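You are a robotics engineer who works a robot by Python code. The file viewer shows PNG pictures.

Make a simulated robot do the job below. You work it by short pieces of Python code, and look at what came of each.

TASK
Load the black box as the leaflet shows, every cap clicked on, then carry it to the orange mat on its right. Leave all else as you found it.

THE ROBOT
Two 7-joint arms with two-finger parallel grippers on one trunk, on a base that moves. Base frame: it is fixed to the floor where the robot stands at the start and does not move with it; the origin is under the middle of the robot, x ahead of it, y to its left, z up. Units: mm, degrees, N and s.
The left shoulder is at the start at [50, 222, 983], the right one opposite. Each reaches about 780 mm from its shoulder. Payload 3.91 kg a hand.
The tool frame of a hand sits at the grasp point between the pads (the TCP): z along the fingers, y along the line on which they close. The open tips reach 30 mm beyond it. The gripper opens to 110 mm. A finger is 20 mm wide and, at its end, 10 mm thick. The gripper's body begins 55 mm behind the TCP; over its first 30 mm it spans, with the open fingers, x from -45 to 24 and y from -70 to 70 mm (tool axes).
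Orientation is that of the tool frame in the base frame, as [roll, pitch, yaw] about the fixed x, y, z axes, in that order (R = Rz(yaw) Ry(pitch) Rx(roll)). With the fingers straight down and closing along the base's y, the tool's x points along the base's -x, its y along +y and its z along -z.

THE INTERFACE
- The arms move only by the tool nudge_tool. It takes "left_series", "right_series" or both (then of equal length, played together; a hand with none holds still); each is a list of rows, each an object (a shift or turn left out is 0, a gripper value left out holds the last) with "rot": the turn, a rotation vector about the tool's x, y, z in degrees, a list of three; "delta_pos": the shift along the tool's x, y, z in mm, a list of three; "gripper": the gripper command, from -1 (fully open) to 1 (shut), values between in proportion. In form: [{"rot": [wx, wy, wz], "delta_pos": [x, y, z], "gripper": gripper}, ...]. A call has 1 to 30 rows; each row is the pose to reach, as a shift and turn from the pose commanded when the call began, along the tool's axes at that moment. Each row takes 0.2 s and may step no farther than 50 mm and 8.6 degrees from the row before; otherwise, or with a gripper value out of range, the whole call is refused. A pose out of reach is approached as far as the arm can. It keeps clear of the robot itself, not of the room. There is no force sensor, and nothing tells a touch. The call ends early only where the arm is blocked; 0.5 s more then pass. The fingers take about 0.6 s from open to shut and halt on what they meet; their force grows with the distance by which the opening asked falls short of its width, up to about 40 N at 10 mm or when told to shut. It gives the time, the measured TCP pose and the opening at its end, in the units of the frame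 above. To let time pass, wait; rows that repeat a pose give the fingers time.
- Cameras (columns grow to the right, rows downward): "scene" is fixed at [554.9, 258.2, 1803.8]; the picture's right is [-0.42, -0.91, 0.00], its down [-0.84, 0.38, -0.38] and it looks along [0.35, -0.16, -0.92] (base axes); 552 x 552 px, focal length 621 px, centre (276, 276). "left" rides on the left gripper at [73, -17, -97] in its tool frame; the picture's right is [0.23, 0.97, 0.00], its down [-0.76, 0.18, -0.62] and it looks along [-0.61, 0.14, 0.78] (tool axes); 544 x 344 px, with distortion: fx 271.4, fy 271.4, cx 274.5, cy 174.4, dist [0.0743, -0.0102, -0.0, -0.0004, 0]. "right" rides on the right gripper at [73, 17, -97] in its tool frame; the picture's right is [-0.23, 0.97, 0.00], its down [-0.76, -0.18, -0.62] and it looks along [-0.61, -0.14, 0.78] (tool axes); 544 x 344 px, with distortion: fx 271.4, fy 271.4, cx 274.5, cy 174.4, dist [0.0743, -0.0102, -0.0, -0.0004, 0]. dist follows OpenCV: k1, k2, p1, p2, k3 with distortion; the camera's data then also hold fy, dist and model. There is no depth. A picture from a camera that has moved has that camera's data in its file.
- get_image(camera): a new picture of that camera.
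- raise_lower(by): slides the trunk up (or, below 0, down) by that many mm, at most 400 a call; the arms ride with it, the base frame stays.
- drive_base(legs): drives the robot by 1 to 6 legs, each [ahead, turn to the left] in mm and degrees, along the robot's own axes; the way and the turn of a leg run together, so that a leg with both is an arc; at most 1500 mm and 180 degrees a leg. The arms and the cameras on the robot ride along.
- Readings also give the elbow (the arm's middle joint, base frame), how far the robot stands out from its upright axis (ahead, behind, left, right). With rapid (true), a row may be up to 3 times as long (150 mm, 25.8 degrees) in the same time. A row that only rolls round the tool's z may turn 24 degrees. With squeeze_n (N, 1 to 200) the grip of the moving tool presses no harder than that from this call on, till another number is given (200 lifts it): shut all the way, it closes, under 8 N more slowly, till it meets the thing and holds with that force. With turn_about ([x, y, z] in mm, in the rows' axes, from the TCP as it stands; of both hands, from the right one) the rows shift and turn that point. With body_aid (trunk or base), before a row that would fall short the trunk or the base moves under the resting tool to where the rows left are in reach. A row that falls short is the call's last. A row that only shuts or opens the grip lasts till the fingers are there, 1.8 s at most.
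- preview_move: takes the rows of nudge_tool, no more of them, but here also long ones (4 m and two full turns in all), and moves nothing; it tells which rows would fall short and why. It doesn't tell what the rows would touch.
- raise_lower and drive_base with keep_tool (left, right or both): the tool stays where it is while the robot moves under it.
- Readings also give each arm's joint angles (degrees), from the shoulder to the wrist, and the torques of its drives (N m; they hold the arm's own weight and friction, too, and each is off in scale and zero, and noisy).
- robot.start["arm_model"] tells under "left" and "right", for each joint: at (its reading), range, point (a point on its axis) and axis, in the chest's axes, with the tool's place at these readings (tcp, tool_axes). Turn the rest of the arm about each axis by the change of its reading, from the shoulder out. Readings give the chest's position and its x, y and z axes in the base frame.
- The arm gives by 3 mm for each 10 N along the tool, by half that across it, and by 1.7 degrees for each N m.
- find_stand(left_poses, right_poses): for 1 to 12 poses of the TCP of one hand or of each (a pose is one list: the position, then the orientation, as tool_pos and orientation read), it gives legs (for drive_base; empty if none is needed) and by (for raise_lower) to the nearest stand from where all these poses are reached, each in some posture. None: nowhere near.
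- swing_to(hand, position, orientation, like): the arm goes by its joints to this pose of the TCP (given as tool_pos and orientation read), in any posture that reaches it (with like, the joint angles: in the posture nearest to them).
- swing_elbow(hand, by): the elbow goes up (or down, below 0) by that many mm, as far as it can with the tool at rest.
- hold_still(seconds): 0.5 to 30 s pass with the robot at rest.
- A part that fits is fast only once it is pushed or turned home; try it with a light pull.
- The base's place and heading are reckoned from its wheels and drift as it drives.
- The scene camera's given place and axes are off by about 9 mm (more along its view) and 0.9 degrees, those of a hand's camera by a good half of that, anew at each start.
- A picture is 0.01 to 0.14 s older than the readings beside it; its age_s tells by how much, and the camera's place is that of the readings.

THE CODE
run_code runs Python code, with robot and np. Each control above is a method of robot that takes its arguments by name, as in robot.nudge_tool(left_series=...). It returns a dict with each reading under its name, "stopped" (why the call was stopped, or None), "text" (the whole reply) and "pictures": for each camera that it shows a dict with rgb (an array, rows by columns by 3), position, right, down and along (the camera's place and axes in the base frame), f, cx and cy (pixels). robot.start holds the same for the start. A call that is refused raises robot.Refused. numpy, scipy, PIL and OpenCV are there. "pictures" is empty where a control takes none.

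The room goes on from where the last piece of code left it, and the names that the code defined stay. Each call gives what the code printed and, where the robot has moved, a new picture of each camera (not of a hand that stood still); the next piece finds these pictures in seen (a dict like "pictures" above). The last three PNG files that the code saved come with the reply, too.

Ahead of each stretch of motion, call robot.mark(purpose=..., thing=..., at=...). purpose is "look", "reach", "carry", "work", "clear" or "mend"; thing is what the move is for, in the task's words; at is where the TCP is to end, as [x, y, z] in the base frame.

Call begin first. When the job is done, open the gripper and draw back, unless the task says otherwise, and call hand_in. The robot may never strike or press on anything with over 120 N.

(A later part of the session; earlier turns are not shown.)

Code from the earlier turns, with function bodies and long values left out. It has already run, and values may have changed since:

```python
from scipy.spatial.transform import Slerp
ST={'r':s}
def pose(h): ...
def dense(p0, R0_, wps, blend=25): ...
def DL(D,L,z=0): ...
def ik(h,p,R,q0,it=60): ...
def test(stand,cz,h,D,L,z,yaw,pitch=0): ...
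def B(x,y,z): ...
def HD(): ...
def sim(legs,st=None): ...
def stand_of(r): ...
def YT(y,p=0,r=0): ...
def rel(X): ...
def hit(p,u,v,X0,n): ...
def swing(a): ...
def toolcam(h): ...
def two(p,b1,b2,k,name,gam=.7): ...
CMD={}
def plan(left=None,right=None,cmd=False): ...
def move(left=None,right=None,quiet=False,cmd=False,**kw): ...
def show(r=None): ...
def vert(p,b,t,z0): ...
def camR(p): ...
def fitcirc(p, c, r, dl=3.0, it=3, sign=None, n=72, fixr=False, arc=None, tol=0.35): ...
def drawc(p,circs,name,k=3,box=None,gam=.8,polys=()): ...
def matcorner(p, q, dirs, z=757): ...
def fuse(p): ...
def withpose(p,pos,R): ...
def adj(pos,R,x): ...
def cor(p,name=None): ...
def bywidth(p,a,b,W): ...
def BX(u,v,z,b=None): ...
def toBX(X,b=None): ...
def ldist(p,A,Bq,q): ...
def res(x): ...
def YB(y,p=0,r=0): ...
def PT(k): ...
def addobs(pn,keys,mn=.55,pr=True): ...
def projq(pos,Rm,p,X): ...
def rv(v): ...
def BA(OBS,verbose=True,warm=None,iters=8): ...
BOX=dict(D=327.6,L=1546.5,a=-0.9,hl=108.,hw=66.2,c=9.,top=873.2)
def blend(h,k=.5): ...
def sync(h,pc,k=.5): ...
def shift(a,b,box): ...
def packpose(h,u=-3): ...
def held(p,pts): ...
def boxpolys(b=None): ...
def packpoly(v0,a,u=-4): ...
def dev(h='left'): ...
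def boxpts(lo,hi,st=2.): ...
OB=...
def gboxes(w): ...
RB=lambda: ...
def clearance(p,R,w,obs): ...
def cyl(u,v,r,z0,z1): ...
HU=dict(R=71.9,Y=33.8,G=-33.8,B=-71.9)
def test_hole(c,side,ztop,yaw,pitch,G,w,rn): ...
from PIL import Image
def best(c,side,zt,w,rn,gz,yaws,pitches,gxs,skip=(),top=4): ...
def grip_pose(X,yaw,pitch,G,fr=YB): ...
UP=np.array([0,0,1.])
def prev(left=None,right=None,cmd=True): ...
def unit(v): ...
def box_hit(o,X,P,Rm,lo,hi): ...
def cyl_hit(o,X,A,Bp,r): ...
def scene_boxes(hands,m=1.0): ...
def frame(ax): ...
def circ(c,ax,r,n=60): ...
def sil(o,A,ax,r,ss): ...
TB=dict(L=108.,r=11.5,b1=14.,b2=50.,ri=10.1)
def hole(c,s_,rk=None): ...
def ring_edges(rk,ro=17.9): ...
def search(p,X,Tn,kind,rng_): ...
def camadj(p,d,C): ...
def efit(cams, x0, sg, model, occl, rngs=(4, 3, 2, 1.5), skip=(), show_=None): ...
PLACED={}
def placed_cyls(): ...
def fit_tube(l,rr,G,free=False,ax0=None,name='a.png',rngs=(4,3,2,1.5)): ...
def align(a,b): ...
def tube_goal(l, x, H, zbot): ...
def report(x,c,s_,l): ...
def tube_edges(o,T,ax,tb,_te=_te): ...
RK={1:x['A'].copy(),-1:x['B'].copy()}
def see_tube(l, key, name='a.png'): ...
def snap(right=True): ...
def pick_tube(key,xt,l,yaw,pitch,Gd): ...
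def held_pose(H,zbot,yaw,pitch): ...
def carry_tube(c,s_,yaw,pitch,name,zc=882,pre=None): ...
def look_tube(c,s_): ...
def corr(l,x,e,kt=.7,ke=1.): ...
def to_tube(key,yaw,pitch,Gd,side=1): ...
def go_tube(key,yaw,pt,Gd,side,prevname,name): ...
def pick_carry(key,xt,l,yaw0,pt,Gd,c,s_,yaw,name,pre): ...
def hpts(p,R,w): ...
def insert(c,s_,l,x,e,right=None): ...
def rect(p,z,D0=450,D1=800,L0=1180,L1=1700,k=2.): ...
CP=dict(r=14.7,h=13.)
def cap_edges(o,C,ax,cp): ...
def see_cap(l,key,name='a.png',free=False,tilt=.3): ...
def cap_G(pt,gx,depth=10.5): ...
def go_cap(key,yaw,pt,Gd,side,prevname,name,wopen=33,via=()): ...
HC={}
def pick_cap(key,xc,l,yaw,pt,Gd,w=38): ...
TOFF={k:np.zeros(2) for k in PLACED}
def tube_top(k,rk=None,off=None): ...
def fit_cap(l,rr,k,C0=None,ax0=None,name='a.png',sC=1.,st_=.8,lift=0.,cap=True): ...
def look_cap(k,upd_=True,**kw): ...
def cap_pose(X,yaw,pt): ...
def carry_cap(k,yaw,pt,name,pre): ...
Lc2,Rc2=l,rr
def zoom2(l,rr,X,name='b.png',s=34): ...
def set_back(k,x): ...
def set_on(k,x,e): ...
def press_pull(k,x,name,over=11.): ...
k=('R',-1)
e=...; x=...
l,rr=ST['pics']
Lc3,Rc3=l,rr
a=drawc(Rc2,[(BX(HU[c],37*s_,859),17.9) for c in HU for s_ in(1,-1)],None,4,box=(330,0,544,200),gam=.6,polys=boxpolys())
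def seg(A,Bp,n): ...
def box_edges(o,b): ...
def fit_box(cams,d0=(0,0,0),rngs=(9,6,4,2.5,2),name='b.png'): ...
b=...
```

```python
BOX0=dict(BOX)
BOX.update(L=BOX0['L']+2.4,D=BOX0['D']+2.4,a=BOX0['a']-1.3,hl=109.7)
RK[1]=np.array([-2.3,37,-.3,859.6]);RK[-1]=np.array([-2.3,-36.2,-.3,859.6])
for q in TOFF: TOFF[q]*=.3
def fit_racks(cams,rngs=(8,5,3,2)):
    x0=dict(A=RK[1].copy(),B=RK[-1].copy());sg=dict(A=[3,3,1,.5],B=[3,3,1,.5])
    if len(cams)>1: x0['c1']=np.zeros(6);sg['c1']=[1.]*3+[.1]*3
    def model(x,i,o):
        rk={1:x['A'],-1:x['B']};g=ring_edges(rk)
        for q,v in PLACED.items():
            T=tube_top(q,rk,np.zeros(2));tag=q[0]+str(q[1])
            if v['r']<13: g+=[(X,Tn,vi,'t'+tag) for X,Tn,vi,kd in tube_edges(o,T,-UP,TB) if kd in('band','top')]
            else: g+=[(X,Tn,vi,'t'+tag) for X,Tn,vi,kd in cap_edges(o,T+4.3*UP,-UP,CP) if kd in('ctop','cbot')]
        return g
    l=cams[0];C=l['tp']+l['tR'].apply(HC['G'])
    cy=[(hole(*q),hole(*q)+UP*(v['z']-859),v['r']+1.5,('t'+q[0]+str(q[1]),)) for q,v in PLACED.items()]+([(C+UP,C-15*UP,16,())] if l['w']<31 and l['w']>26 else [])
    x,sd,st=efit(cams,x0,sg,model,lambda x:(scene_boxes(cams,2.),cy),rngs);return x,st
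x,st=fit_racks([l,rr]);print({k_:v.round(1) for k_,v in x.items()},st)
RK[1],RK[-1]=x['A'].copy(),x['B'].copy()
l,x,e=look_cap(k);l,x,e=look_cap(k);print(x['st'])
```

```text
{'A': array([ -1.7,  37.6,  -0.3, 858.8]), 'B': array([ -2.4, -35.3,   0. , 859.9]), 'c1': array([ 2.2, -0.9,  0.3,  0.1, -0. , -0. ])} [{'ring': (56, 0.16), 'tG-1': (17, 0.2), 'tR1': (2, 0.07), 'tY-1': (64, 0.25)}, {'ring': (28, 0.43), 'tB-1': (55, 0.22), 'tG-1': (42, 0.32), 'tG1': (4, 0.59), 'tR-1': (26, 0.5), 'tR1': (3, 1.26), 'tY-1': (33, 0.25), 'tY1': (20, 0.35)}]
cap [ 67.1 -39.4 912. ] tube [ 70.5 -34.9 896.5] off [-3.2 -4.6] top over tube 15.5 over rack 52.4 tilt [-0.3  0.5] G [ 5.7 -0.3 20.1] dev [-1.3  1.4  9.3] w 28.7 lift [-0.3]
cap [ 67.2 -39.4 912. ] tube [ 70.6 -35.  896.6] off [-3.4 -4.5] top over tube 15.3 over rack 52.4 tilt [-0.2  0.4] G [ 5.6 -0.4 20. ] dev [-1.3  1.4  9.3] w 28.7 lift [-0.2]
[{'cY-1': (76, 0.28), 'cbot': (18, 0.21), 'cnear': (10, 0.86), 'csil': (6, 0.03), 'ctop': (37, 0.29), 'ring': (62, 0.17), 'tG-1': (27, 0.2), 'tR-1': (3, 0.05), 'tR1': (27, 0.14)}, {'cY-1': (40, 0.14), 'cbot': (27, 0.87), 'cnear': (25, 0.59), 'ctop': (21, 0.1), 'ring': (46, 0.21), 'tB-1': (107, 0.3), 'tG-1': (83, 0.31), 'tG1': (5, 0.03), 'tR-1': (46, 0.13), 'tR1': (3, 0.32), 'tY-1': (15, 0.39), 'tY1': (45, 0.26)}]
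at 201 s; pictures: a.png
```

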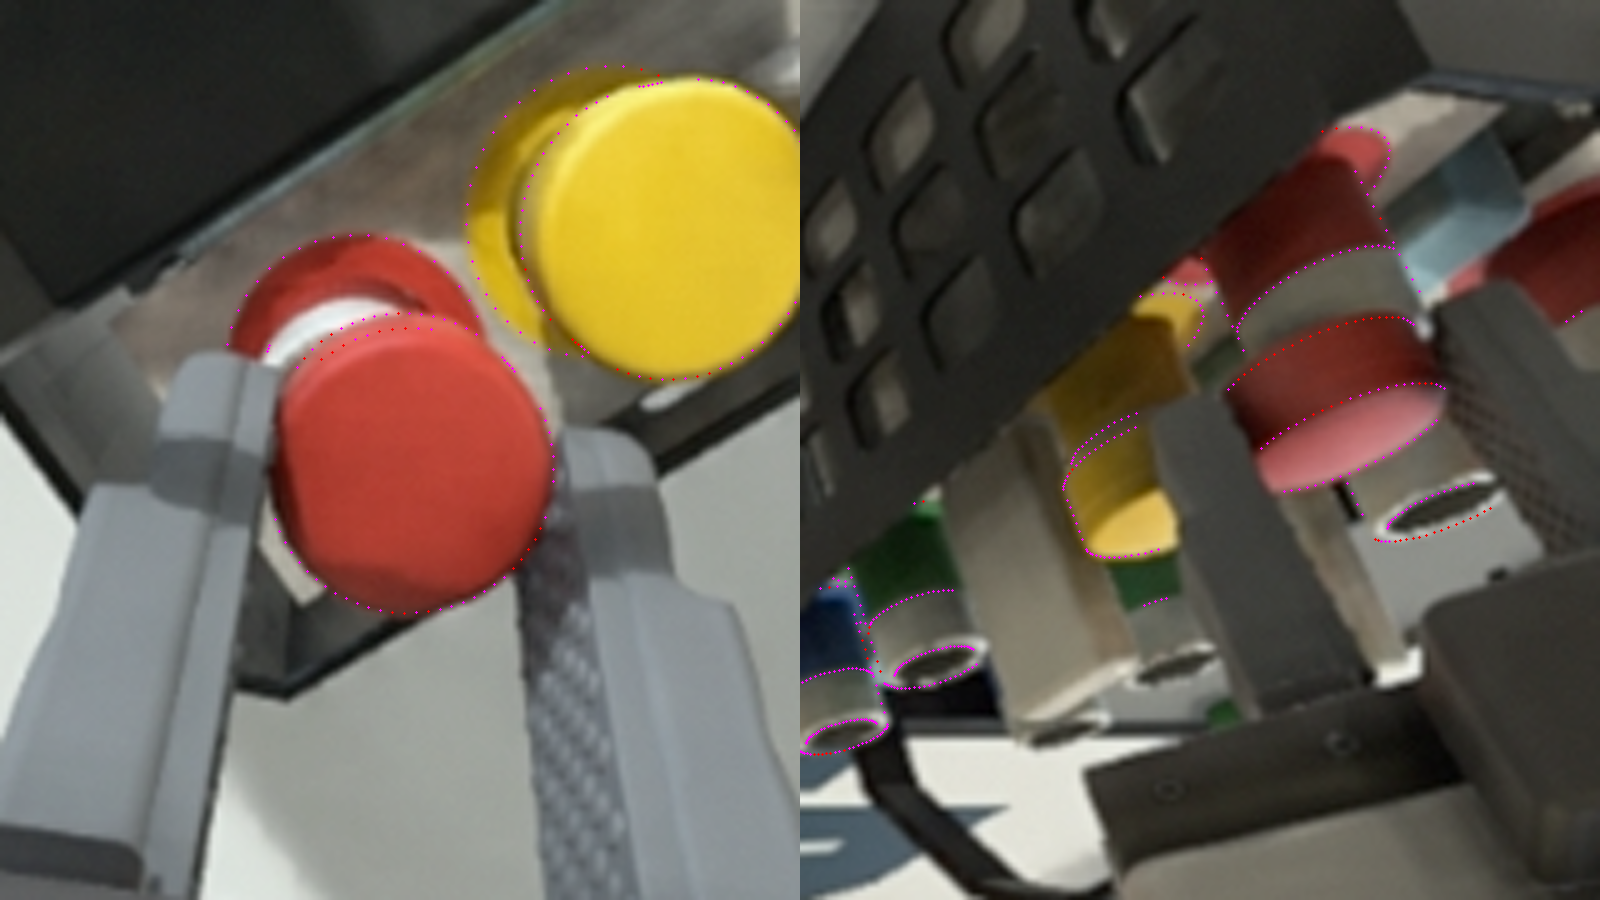

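```python
CP.update(h=14.8)
def obs(k=None):
    t=OB['tab'].copy();A=t[:,1]>0;t[A,0]+=RK[1][0];t[A,1]+=RK[1][1]-37.5;t[~A,0]+=RK[-1][0];t[~A,1]+=RK[-1][1]+37.5
    nb=np.vstack([cyl(*toBX(hole(*q))[:2],v['r'],870 if v['r']<13 else 886,v['z']+.5) for q,v in PLACED.items() if q!=k])
    return dict(handle=OB['handle'],tab=t,rim=OB['rim'],nb=nb)
def path_clear(p0,R0_,wps,w,k):
    o=obs(k);P,Q,T,_=dense(p0,R0_,wps);sl=Slerp(T,Q);best={}
    for t in np.linspace(0,T[-1],45):
        p=np.array([np.interp(t,T,P[:,j]) for j in range(3)])
        for n,v in clearance(p,sl(t),w,o).items():
            if v<best.get(n,(1e9,))[0]: best[n]=(v,round(p[2]))
    return best
robot.mark(purpose='mend',thing='red cap',at=[float(v) for v in l['tp']-e+4*UP])
c0,Rc=CMD['left'];tgt=np.r_[(l['tp']-e)[:2]*.5+(c0-e)[:2]*.5,l['tp'][2]+4.5]
print(clearance(tgt,Rc,29,obs(k)),clearance(tgt-15.5*UP,Rc,33,obs(k)))
move([dict(p=np.r_[c0[:2],l['tp'][2]+7],v=9),dict(p=tgt+1.5*UP,n=1),dict(p=tgt,n=1)],cmd=True,quiet=True)
l,x,e=look_cap(k)
```

```text
{'handle': 4.4, 'tab': 35.9, 'rim': 28.9, 'nb': 8.5} {'handle': 3.0, 'tab': 34.8, 'rim': 13.3, 'nb': 4.7}
cap [ 71.3 -34.5 917.1] tube [ 70.6 -34.5 896.5] off [ 0.8 -0.2] top over tube 20.7 over rack 57.9 tilt [-0.7  0.5] G [ 5.6 -0.3 19.9] dev [-0.8  0.1  0.8] w 28.7 lift [-0.1]
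at 202 s; pictures: scene, left, a.png
```

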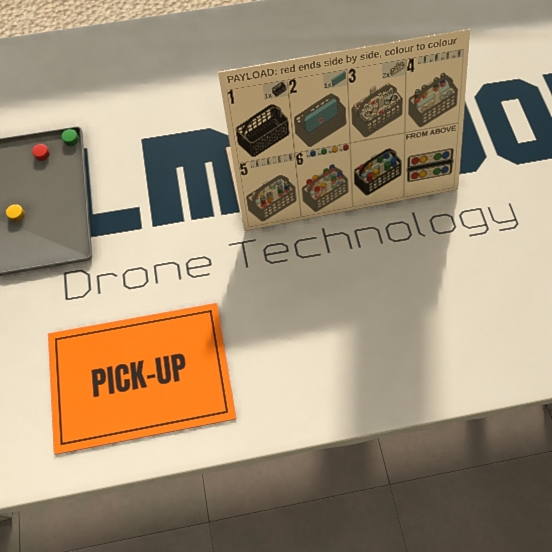

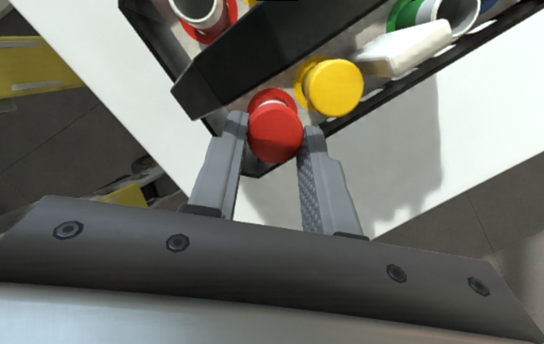

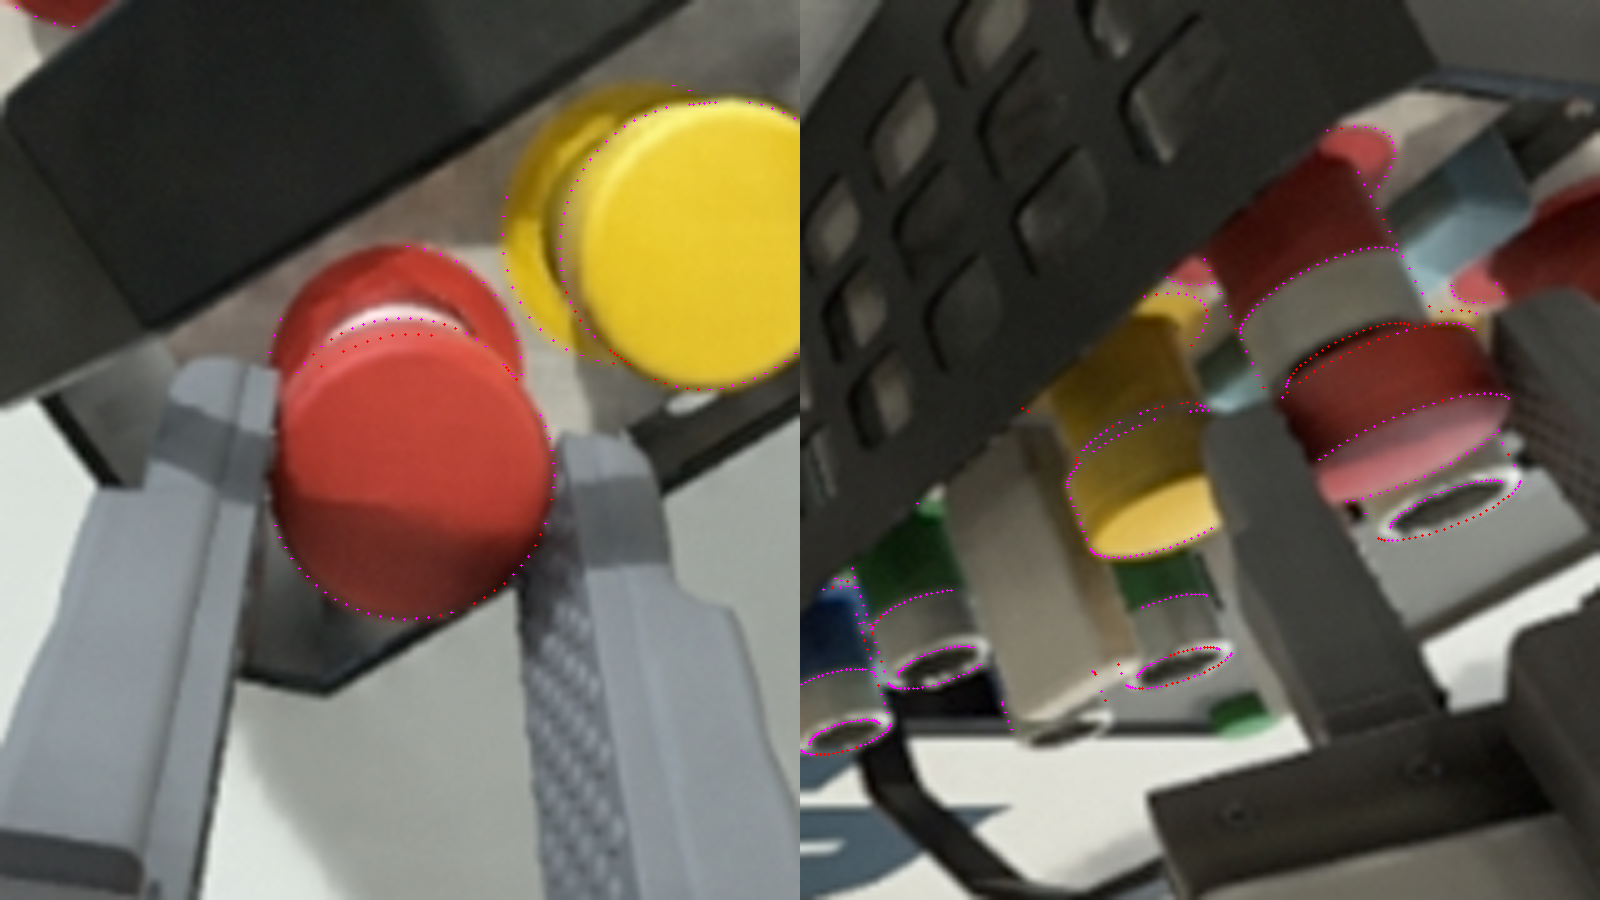

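```python
robot.mark(purpose='carry',thing='red cap',at=[float(v) for v in l['tp']-15*UP])
l,x,e,ok=set_on(k,x,e);print(ok)
if ok: l,x,e=press_pull(k,x,'red cap')
```

```text
cap [ 70.  -35.4 903. ] tube [ 70.9 -35.5 897.2] off [-0.7  0.1] top over tube 5.8 over rack 42.9 tilt [-0.   0.6] G [ 5.5 -0.3 20.2] dev [-1.8  0.7  1.9] w 28.7 lift [-0.2]
True
cap [ 69.4 -35.8 901.3] tube [ 70.1 -36.4 896.5] off [-0.7  0.5] top over tube 4.9 over rack 41.6 tilt [-0.7  0.4] G [ 5.9 -0.5 19.6] dev [-3.   0.2 12.4] w 28.7 lift [-0.5]
cap [ 68.8 -34.7 907. ] tube [ 69.2 -34.9 901.5] off [-0.2 -0. ] top over tube 5.5 over rack 46.9 tilt [-0.5  0.9] G [ 5.6 -0.4 20.4] dev [-1.  -0.7  1.1] w 28.7 lift [4.]
at 205 s; pictures: scene, left, a.png, b.png
```

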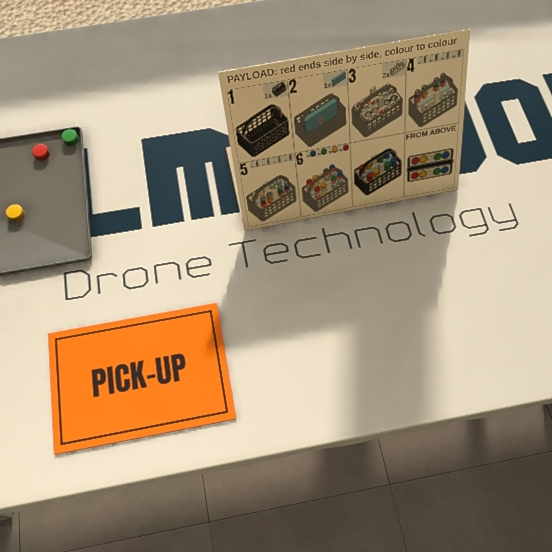

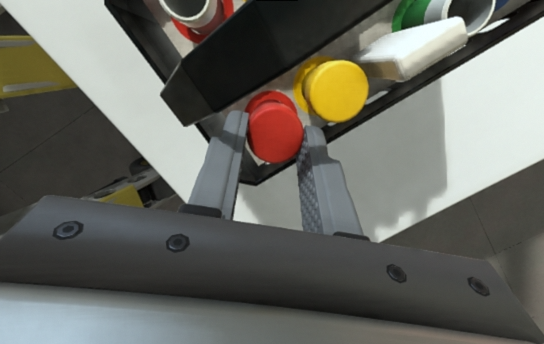

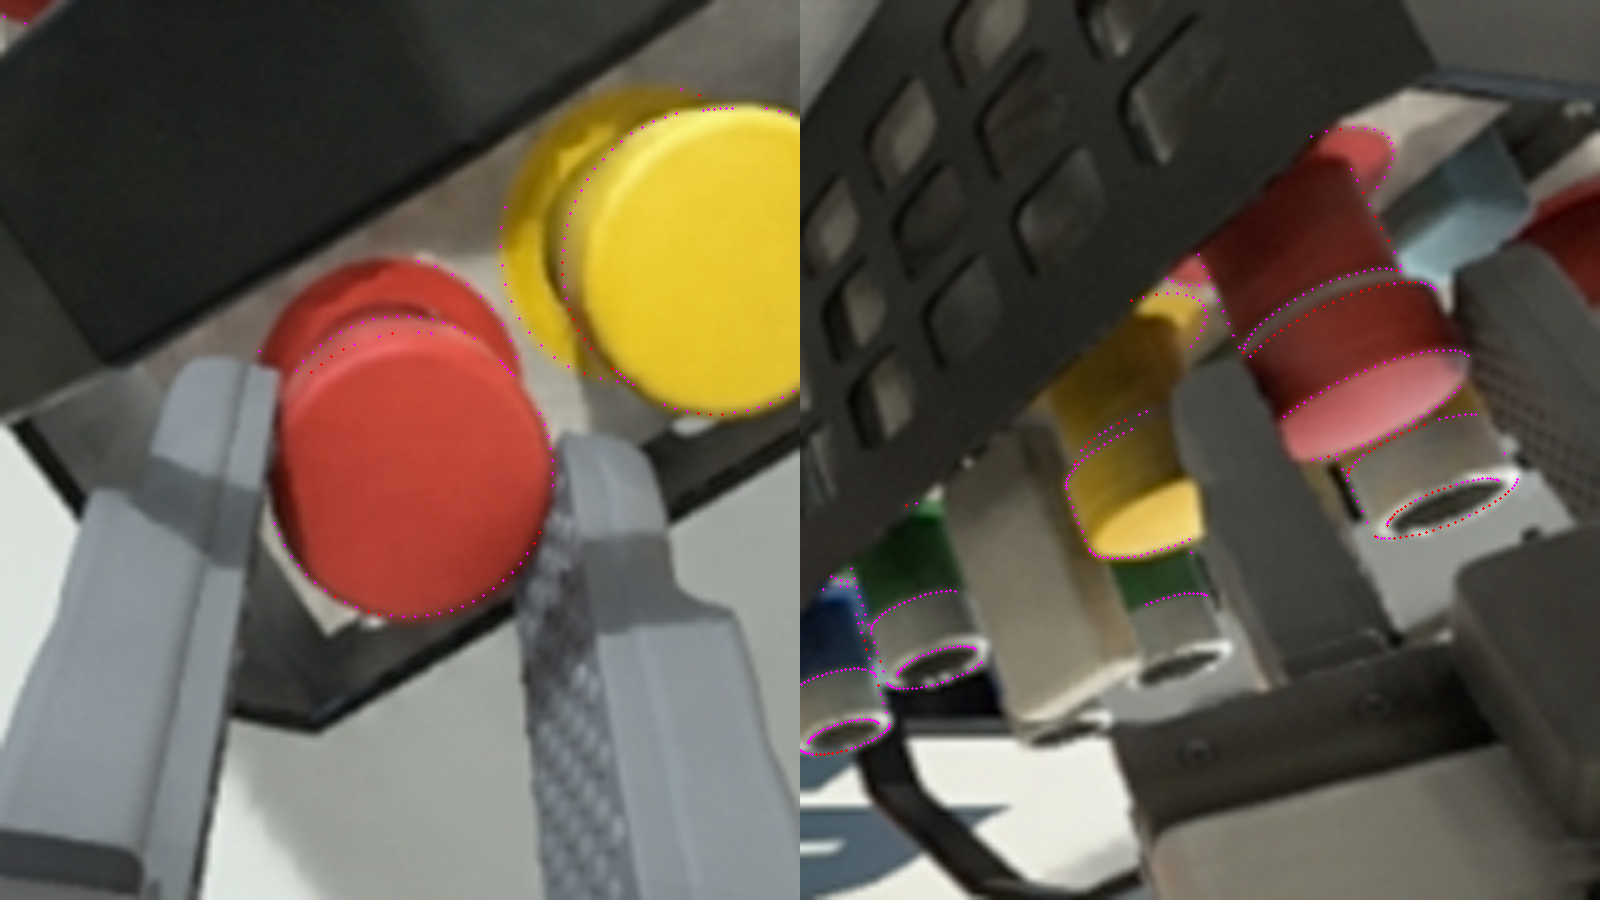

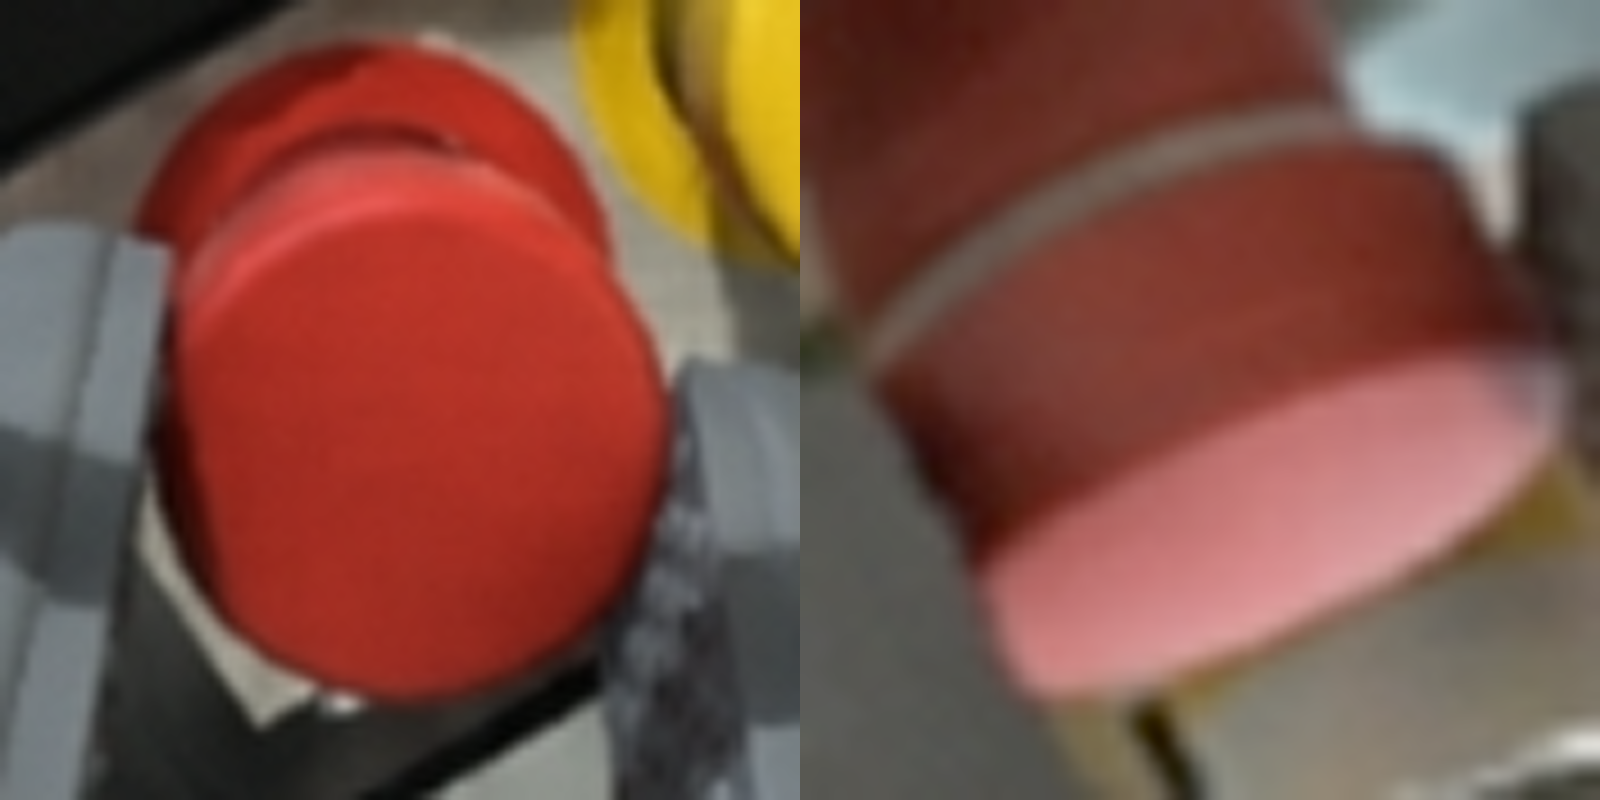

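```python
set_back(k,x)
def out_path(side):
    c0,Rc=CMD['left'];zt=Rc.apply([0,0,1]);u,v,z=toBX(c0)
    if side>0:
        q=c0-46*zt;u,v,z=toBX(q);return [dict(p=c0-20*zt,v=20),dict(p=q,v=28),dict(p=BX(u,v+45,982),v=36)]
    q=c0-zt*(1008-z)/-zt[2];u,v,z=toBX(q)
    return [dict(p=c0-20*zt,v=20),dict(p=q,v=36),dict(p=BX(u,-15,1014),v=40),dict(p=BX(u,80,1002),v=42)]
def go_cap(key,yaw,pt,Gd,k,prevname,name,via=(),dry=False):
    c0,Rc=CMD['left'];p,R=grip_pose(PT(key),yaw,pt,Gd);w=out_path(k[1])
    Q=Rc.inv()*R
    w+=[dict(p=np.array(DL(*q[:3])),v=44,av=8.3,R=YB(*q[3:])) for q in via]
    w+=[dict(p=p+60*UP,R=R,w=44,v=44,av=8.3),dict(p=p+16*UP,v=24)]
    print('way out',path_clear(c0,Rc,w[:4 if k[1]<0 else 3],33,k))
    a=plan(w+[dict(p=p)],None,True);n=len(a['left_series'])
    t=robot.preview_move(**a)['text'] if n<=30 else robot.preview_move(left_series=a['left_series'][1::2]+a['left_series'][-1:])['text']
    if dry or not t.startswith('every'): print(n,t[:300]);return None,None
    robot.mark(purpose='clear',thing=prevname,at=[float(v) for v in w[1]['p']])
    move([dict(w=33,n=2)],cmd=True,quiet=True)
    if n>30:
        m=4 if k[1]<0 else 3;move(w[:m-1],cmd=True,quiet=True);w=w[m-1:]
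    robot.mark(purpose='reach',thing=name,at=[float(v) for v in p])
    move(w,cmd=True);l,_=snap(False);return l,see_cap(l,key)
GdG=cap_G(18,4,12)
go_cap('cG2',112,18,GdG,k,'red cap','green cap',dry=True)
def in_path(k,yaw,pt):
    c,s_=k;T=tube_top(k);p,R=cap_pose(T+20.5*UP,yaw,pt);zt=R.apply([0,0,1]);off=p-T-20.5*UP;ax=lambda z:p+6*UP-zt*(z-T[2]-26.5)/-zt[2]
    if s_>0:
        q=ax(945);u,v,z=toBX(q);return [dict(p=BX(u,v+62,z+4),R=R,v=44,av=8.3),dict(p=q,v=34),dict(p=p+6*UP,v=16),dict(p=p,n=1)],p,R
    q=ax(992);u,v,z=toBX(q);return [dict(p=BX(u,70,z),R=R,v=44,av=8.3),dict(p=BX(u,v+12,z),v=38),dict(p=ax(978),v=22),dict(p=p+6*UP,v=24),dict(p=p,n=1)],p,R
HCs=dict(HC)
for kk,yaw,pt,gx in((('G',1),122,18,4),(('B',1),136,18,4.5),(('G',-1),58,18,4),(('B',-1),44,18,4.5),(('Y',1),-122,18,4),(('R',1),-136,18,4.5)):
    HC.update(G=np.array(cap_G(pt,gx,12)),AX=YB(yaw,pt).inv().apply(-UP));w,p,R=in_path(kk,yaw,pt)
    print(kk,path_clear(w[0]['p'],R,w[1:]+[dict(p=p-16*UP)],29,kk),clearance(p-16*UP,R,33,obs(kk)))
HC.update(HCs)
```

```text
set back, dev [-0.8  0.4  2. ]
way out {'handle': (2.6, 917), 'tab': (33.9, 917), 'rim': (11.8, 917), 'nb': (4.1, 917)}
17 every row is in reach
('G', 1) {'handle': (4.6, 950), 'tab': (5.6, 942), 'rim': (15.2, 920), 'nb': (6.6, 920)} {'handle': 6.1, 'tab': 5.8, 'rim': 15.2, 'nb': 6.6}
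('B', 1) {'handle': (5.5, 942), 'tab': (35.1, 942), 'rim': (15.2, 920), 'nb': (7.3, 920)} {'handle': 7.0, 'tab': 34.0, 'rim': 15.2, 'nb': 7.1}
('G', -1) {'handle': (0.9, 950), 'tab': (5.3, 942), 'rim': (15.8, 921), 'nb': (7.0, 921)} {'handle': 2.5, 'tab': 5.4, 'rim': 15.7, 'nb': 7.0}
('B', -1) {'handle': (1.8, 941), 'tab': (35.2, 943), 'rim': (16.0, 921), 'nb': (7.0, 921)} {'handle': 3.2, 'tab': 34.0, 'rim': 15.8, 'nb': 6.7}
('Y', 1) {'handle': (5.1, 954), 'tab': (5.4, 942), 'rim': (15.2, 920), 'nb': (6.5, 920)} {'handle': 6.5, 'tab': 5.7, 'rim': 15.2, 'nb': 6.5}
('R', 1) {'handle': (5.7, 944), 'tab': (35.2, 942), 'rim': (15.2, 920), 'nb': (7.2, 920)} {'handle': 6.1, 'tab': 34.0, 'rim': 15.2, 'nb': 7.0}
at 205 s; pictures: scene, left
```

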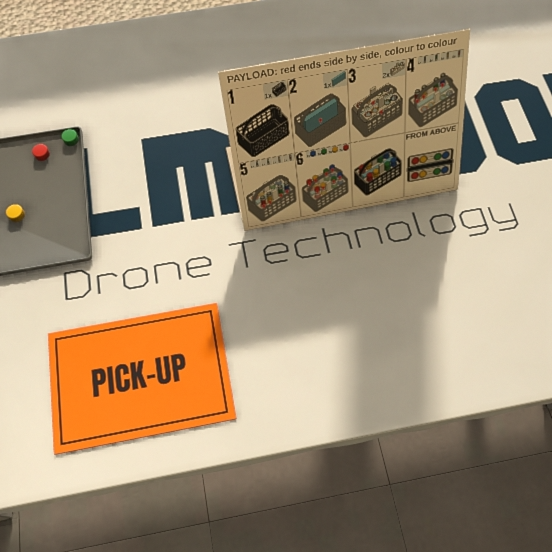

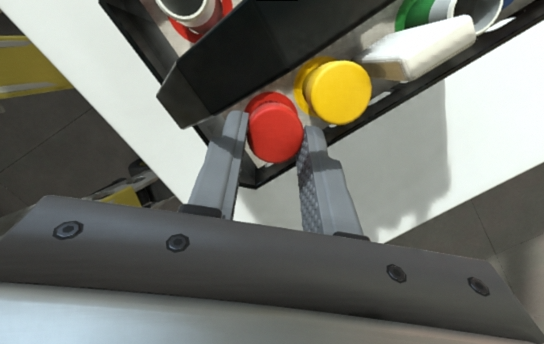

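```python
l,xc=go_cap('cG2',112,18,GdG,k,'red cap','green cap')
if l is not None:
    drawc(l,[],'b.png',2)
    l=pick_cap('cG2',xc,l,112,18,GdG)
```

```text
way out {'handle': (2.6, 917), 'tab': (33.9, 917), 'rim': (11.8, 917), 'nb': (4.1, 917)}
t 209.9 stopped None chest [1289.9, 1085.3, 1098.9]
  left DL [ 687.  1600.7  806. ] yaw 109.8 pitch 18.2 roll -0.4 w 43.8 dev [-1.5 -0.2  1.8] q [101.0, 101.0, -123.0, 119.0, -87.0, 81.0, 59.0]
  right DL [  67.5 1670.4 1009.7] yaw -67.0 pitch 31.0 roll -0.2 w 7.0 dev [ 0.  -0.2 -0.3] q [107.0, 72.0, -92.0, 128.0, -84.0, 68.0, -167.0]
cG2 at [ 685.  1610.9  768.7] map [ 684.9 1610.8  768.6] tilt [-0.1  0.1] in tool [ 1.4 -0.3 38.7]  
cG2 at [ 685.2 1611.1  768.9] map [ 684.9 1610.8  768.6] tilt [-0.1  0.3] in tool [-3.4 -0.4 22.9]  
dev [-0.8  0.2  1.7]
cG2 at [ 685.  1611.4  769.3] map [ 684.9 1610.8  768.6] tilt [-0.5  0.7] in tool [-3.8 -0.1 22.6]  
w 28.8
at 211 s; pictures: scene, left, b.png, a.png
```

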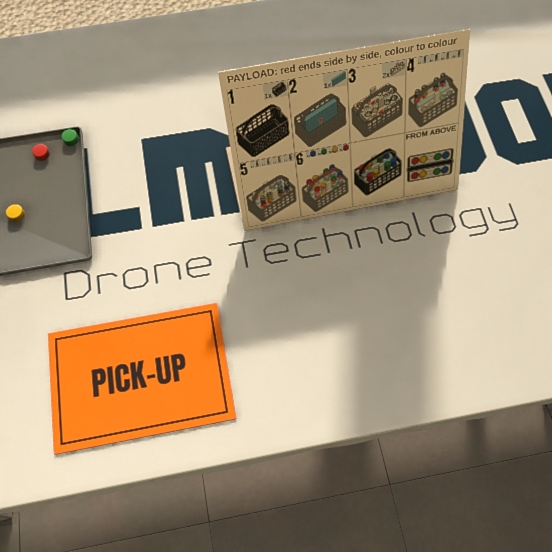

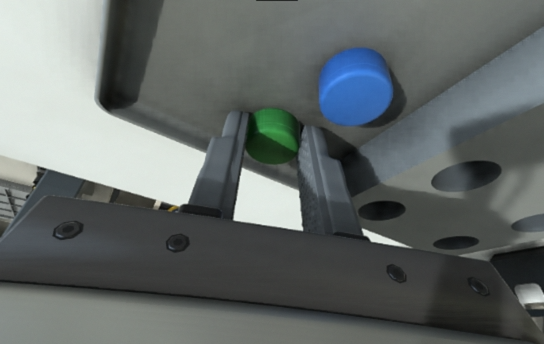

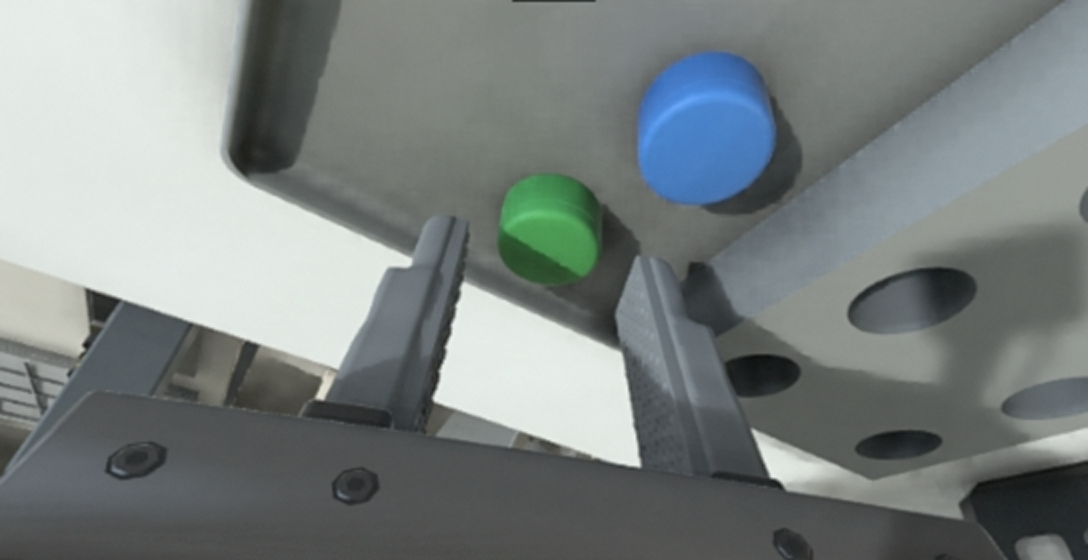

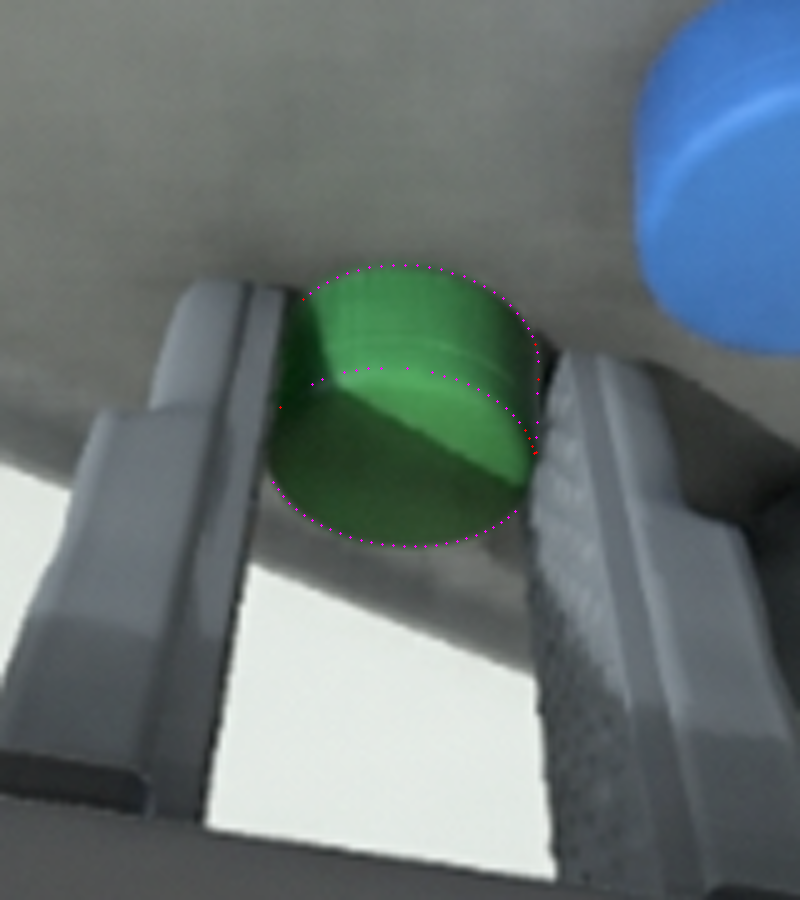

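```python
def carry_cap(k,yaw,pt,name,pre):
    HC['AX']=pose('left')[1].inv().apply(-UP)
    p0=CMD['left'][0].copy();w2,p,R=in_path(k,yaw,pt)
    w=[dict(p=p0+25*UP,v=22)]+[dict(p=p0+DL(*q[:3])-DL(0,0,0),v=42,av=8.3,**({'R':YB(*q[3:])} if len(q)>3 else {})) for q in pre]+w2
    print('way in',path_clear(w2[0]['p'],R,w2[1:]+[dict(p=p-16*UP)],29,k))
    t=robot.preview_move(**plan(w,None,True))['text']
    if not t.startswith('every'): print(t[:300]);return None,None,None
    robot.mark(purpose='carry',thing=name,at=[float(v) for v in p-16*UP])
    move(w,cmd=True);l,rr=snap();x,st=fit_racks([l,rr]);print('racks',x['A'].round(1),x['B'].round(1),'were',RK[1].round(1),RK[-1].round(1))
    RK[1],RK[-1]=x['A'].copy(),x['B'].copy();return look_cap(k)
k=('G',1)
l,x,e=carry_cap(k,122,18,'green cap',[(-20,-8,70)]);print(x['st'])
```

```text
way in {'handle': (4.6, 951), 'tab': (5.7, 943), 'rim': (15.8, 921), 'nb': (6.8, 921)}
t 214.3 stopped None chest [1290.3, 1085.4, 1102.5]
  left DL [ 371.6 1502.6  936.6] yaw 119.8 pitch 18.1 roll 0.5 w 28.8 dev [-0.8 -0.4 -0.4] q [103.0, 41.0, -105.0, 95.0, -63.0, 79.0, 101.0]
  right DL [  67.2 1670.9 1010.9] yaw -66.9 pitch 31.0 roll -0.1 w 7.0 dev [-0.3  0.3  0.9] q [107.0, 72.0, -93.0, 129.0, -84.0, 67.0, -167.0]
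racks [ -1.7  38.   -0.3 857.8] [ -2.3 -34.7   0.1 858.7] were [ -1.6  38.1  -0.2 858.9] [ -2.3 -35.    0.1 859.4]
cap [-35.5  38.3 916.3] tube [-35.6  38.3 895.4] off [ 0.4 -0.2] top over tube 20.9 over rack 58.0 tilt [-0.3  1.2] G [-3.4 -0.3 22. ] dev [-0.9 -0.2 -0.4] w 28.8 lift [-0.2]
[{'cR-1': (33, 0.17), 'cY-1': (56, 0.27), 'cbot': (28, 0.38), 'cnear': (20, 0.22), 'csil': (6, 0.3), 'ctop': (27, 0.21), 'ring': (138, 0.18), 'tB-1': (22, 0.16), 'tB1': (99, 0.34), 'tG-1': (63, 0.24), 'tG1': (45, 0.18), 'tR-1': (22, 0.24), 'tR1': (61, 0.27), 'tY-1': (20, 0.25), 'tY1': (24, 0.19)}, {'cR-1': (82, 0.2), 'cY-1': (81, 0.31), 'cbot': (27, 0.41), 'cnear': (25, 0.49), 'csil': (2, 0.6), 'ctop': (24, 0.11), 'ring': (58, 0.29), 'tB-1': (107, 0.38), 'tB1': (51, 0.57), 'tG-1': (84, 0.3), 'tG1': (57, 0.26), 'tR-1': (26, 0.48), 'tR1': (22, 0.28), 'tY-1': (21, 0.63), 'tY1': (99, 0.57)}]
at 214 s; pictures: scene, left, a.png
```

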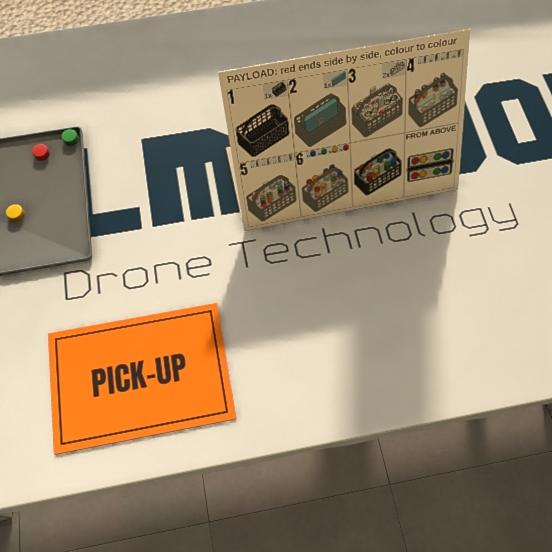

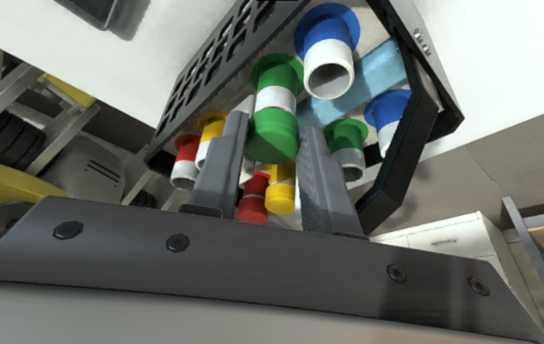

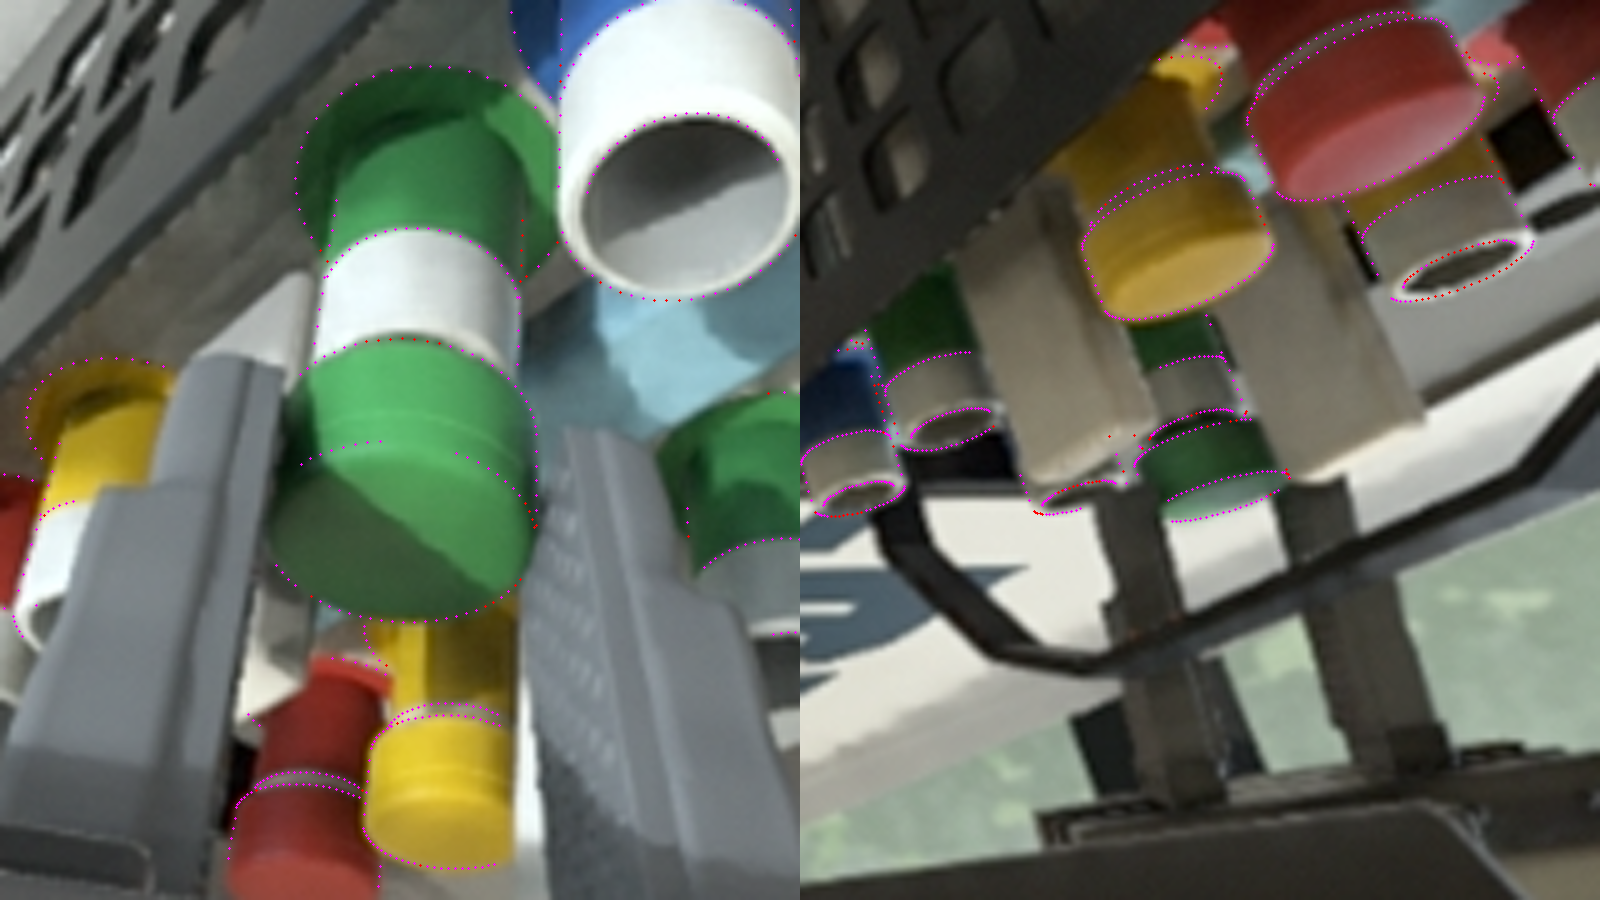

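```python
l,x,e,ok=set_on(k,x,e);print(ok)
if ok: l,x,e=press_pull(k,x,'green cap')
```

```text
cap [-36.1  38.3 902.6] tube [-35.4  37.7 896.3] off [-0.7  0.4] top over tube 6.3 over rack 43.6 tilt [-0.7  0.3] G [-3.3 -0.  21.8] dev [-1.  -0.3  0.6] w 28.8 lift [-0.]
True
cap [-37.6  37.2 901.3] tube [-36.3  38.2 896.3] off [-1.2 -1.2] top over tube 5.0 over rack 41.9 tilt [-0.4  0.3] G [-3.3 -0.2 21.5] dev [-1.9 -1.3 12.3] w 28.8 lift [-0.4]
cap [-36.3  37.7 906. ] tube [-35.3  37.5 900.8] off [-0.9  0.3] top over tube 5.2 over rack 46.6 tilt [0.1 0.2] G [-3.2 -0.3 21.3] dev [-2.1  1.1 -0.9] w 28.8 lift [4.1]
at 217 s; pictures: scene, left, a.png, b.png
```

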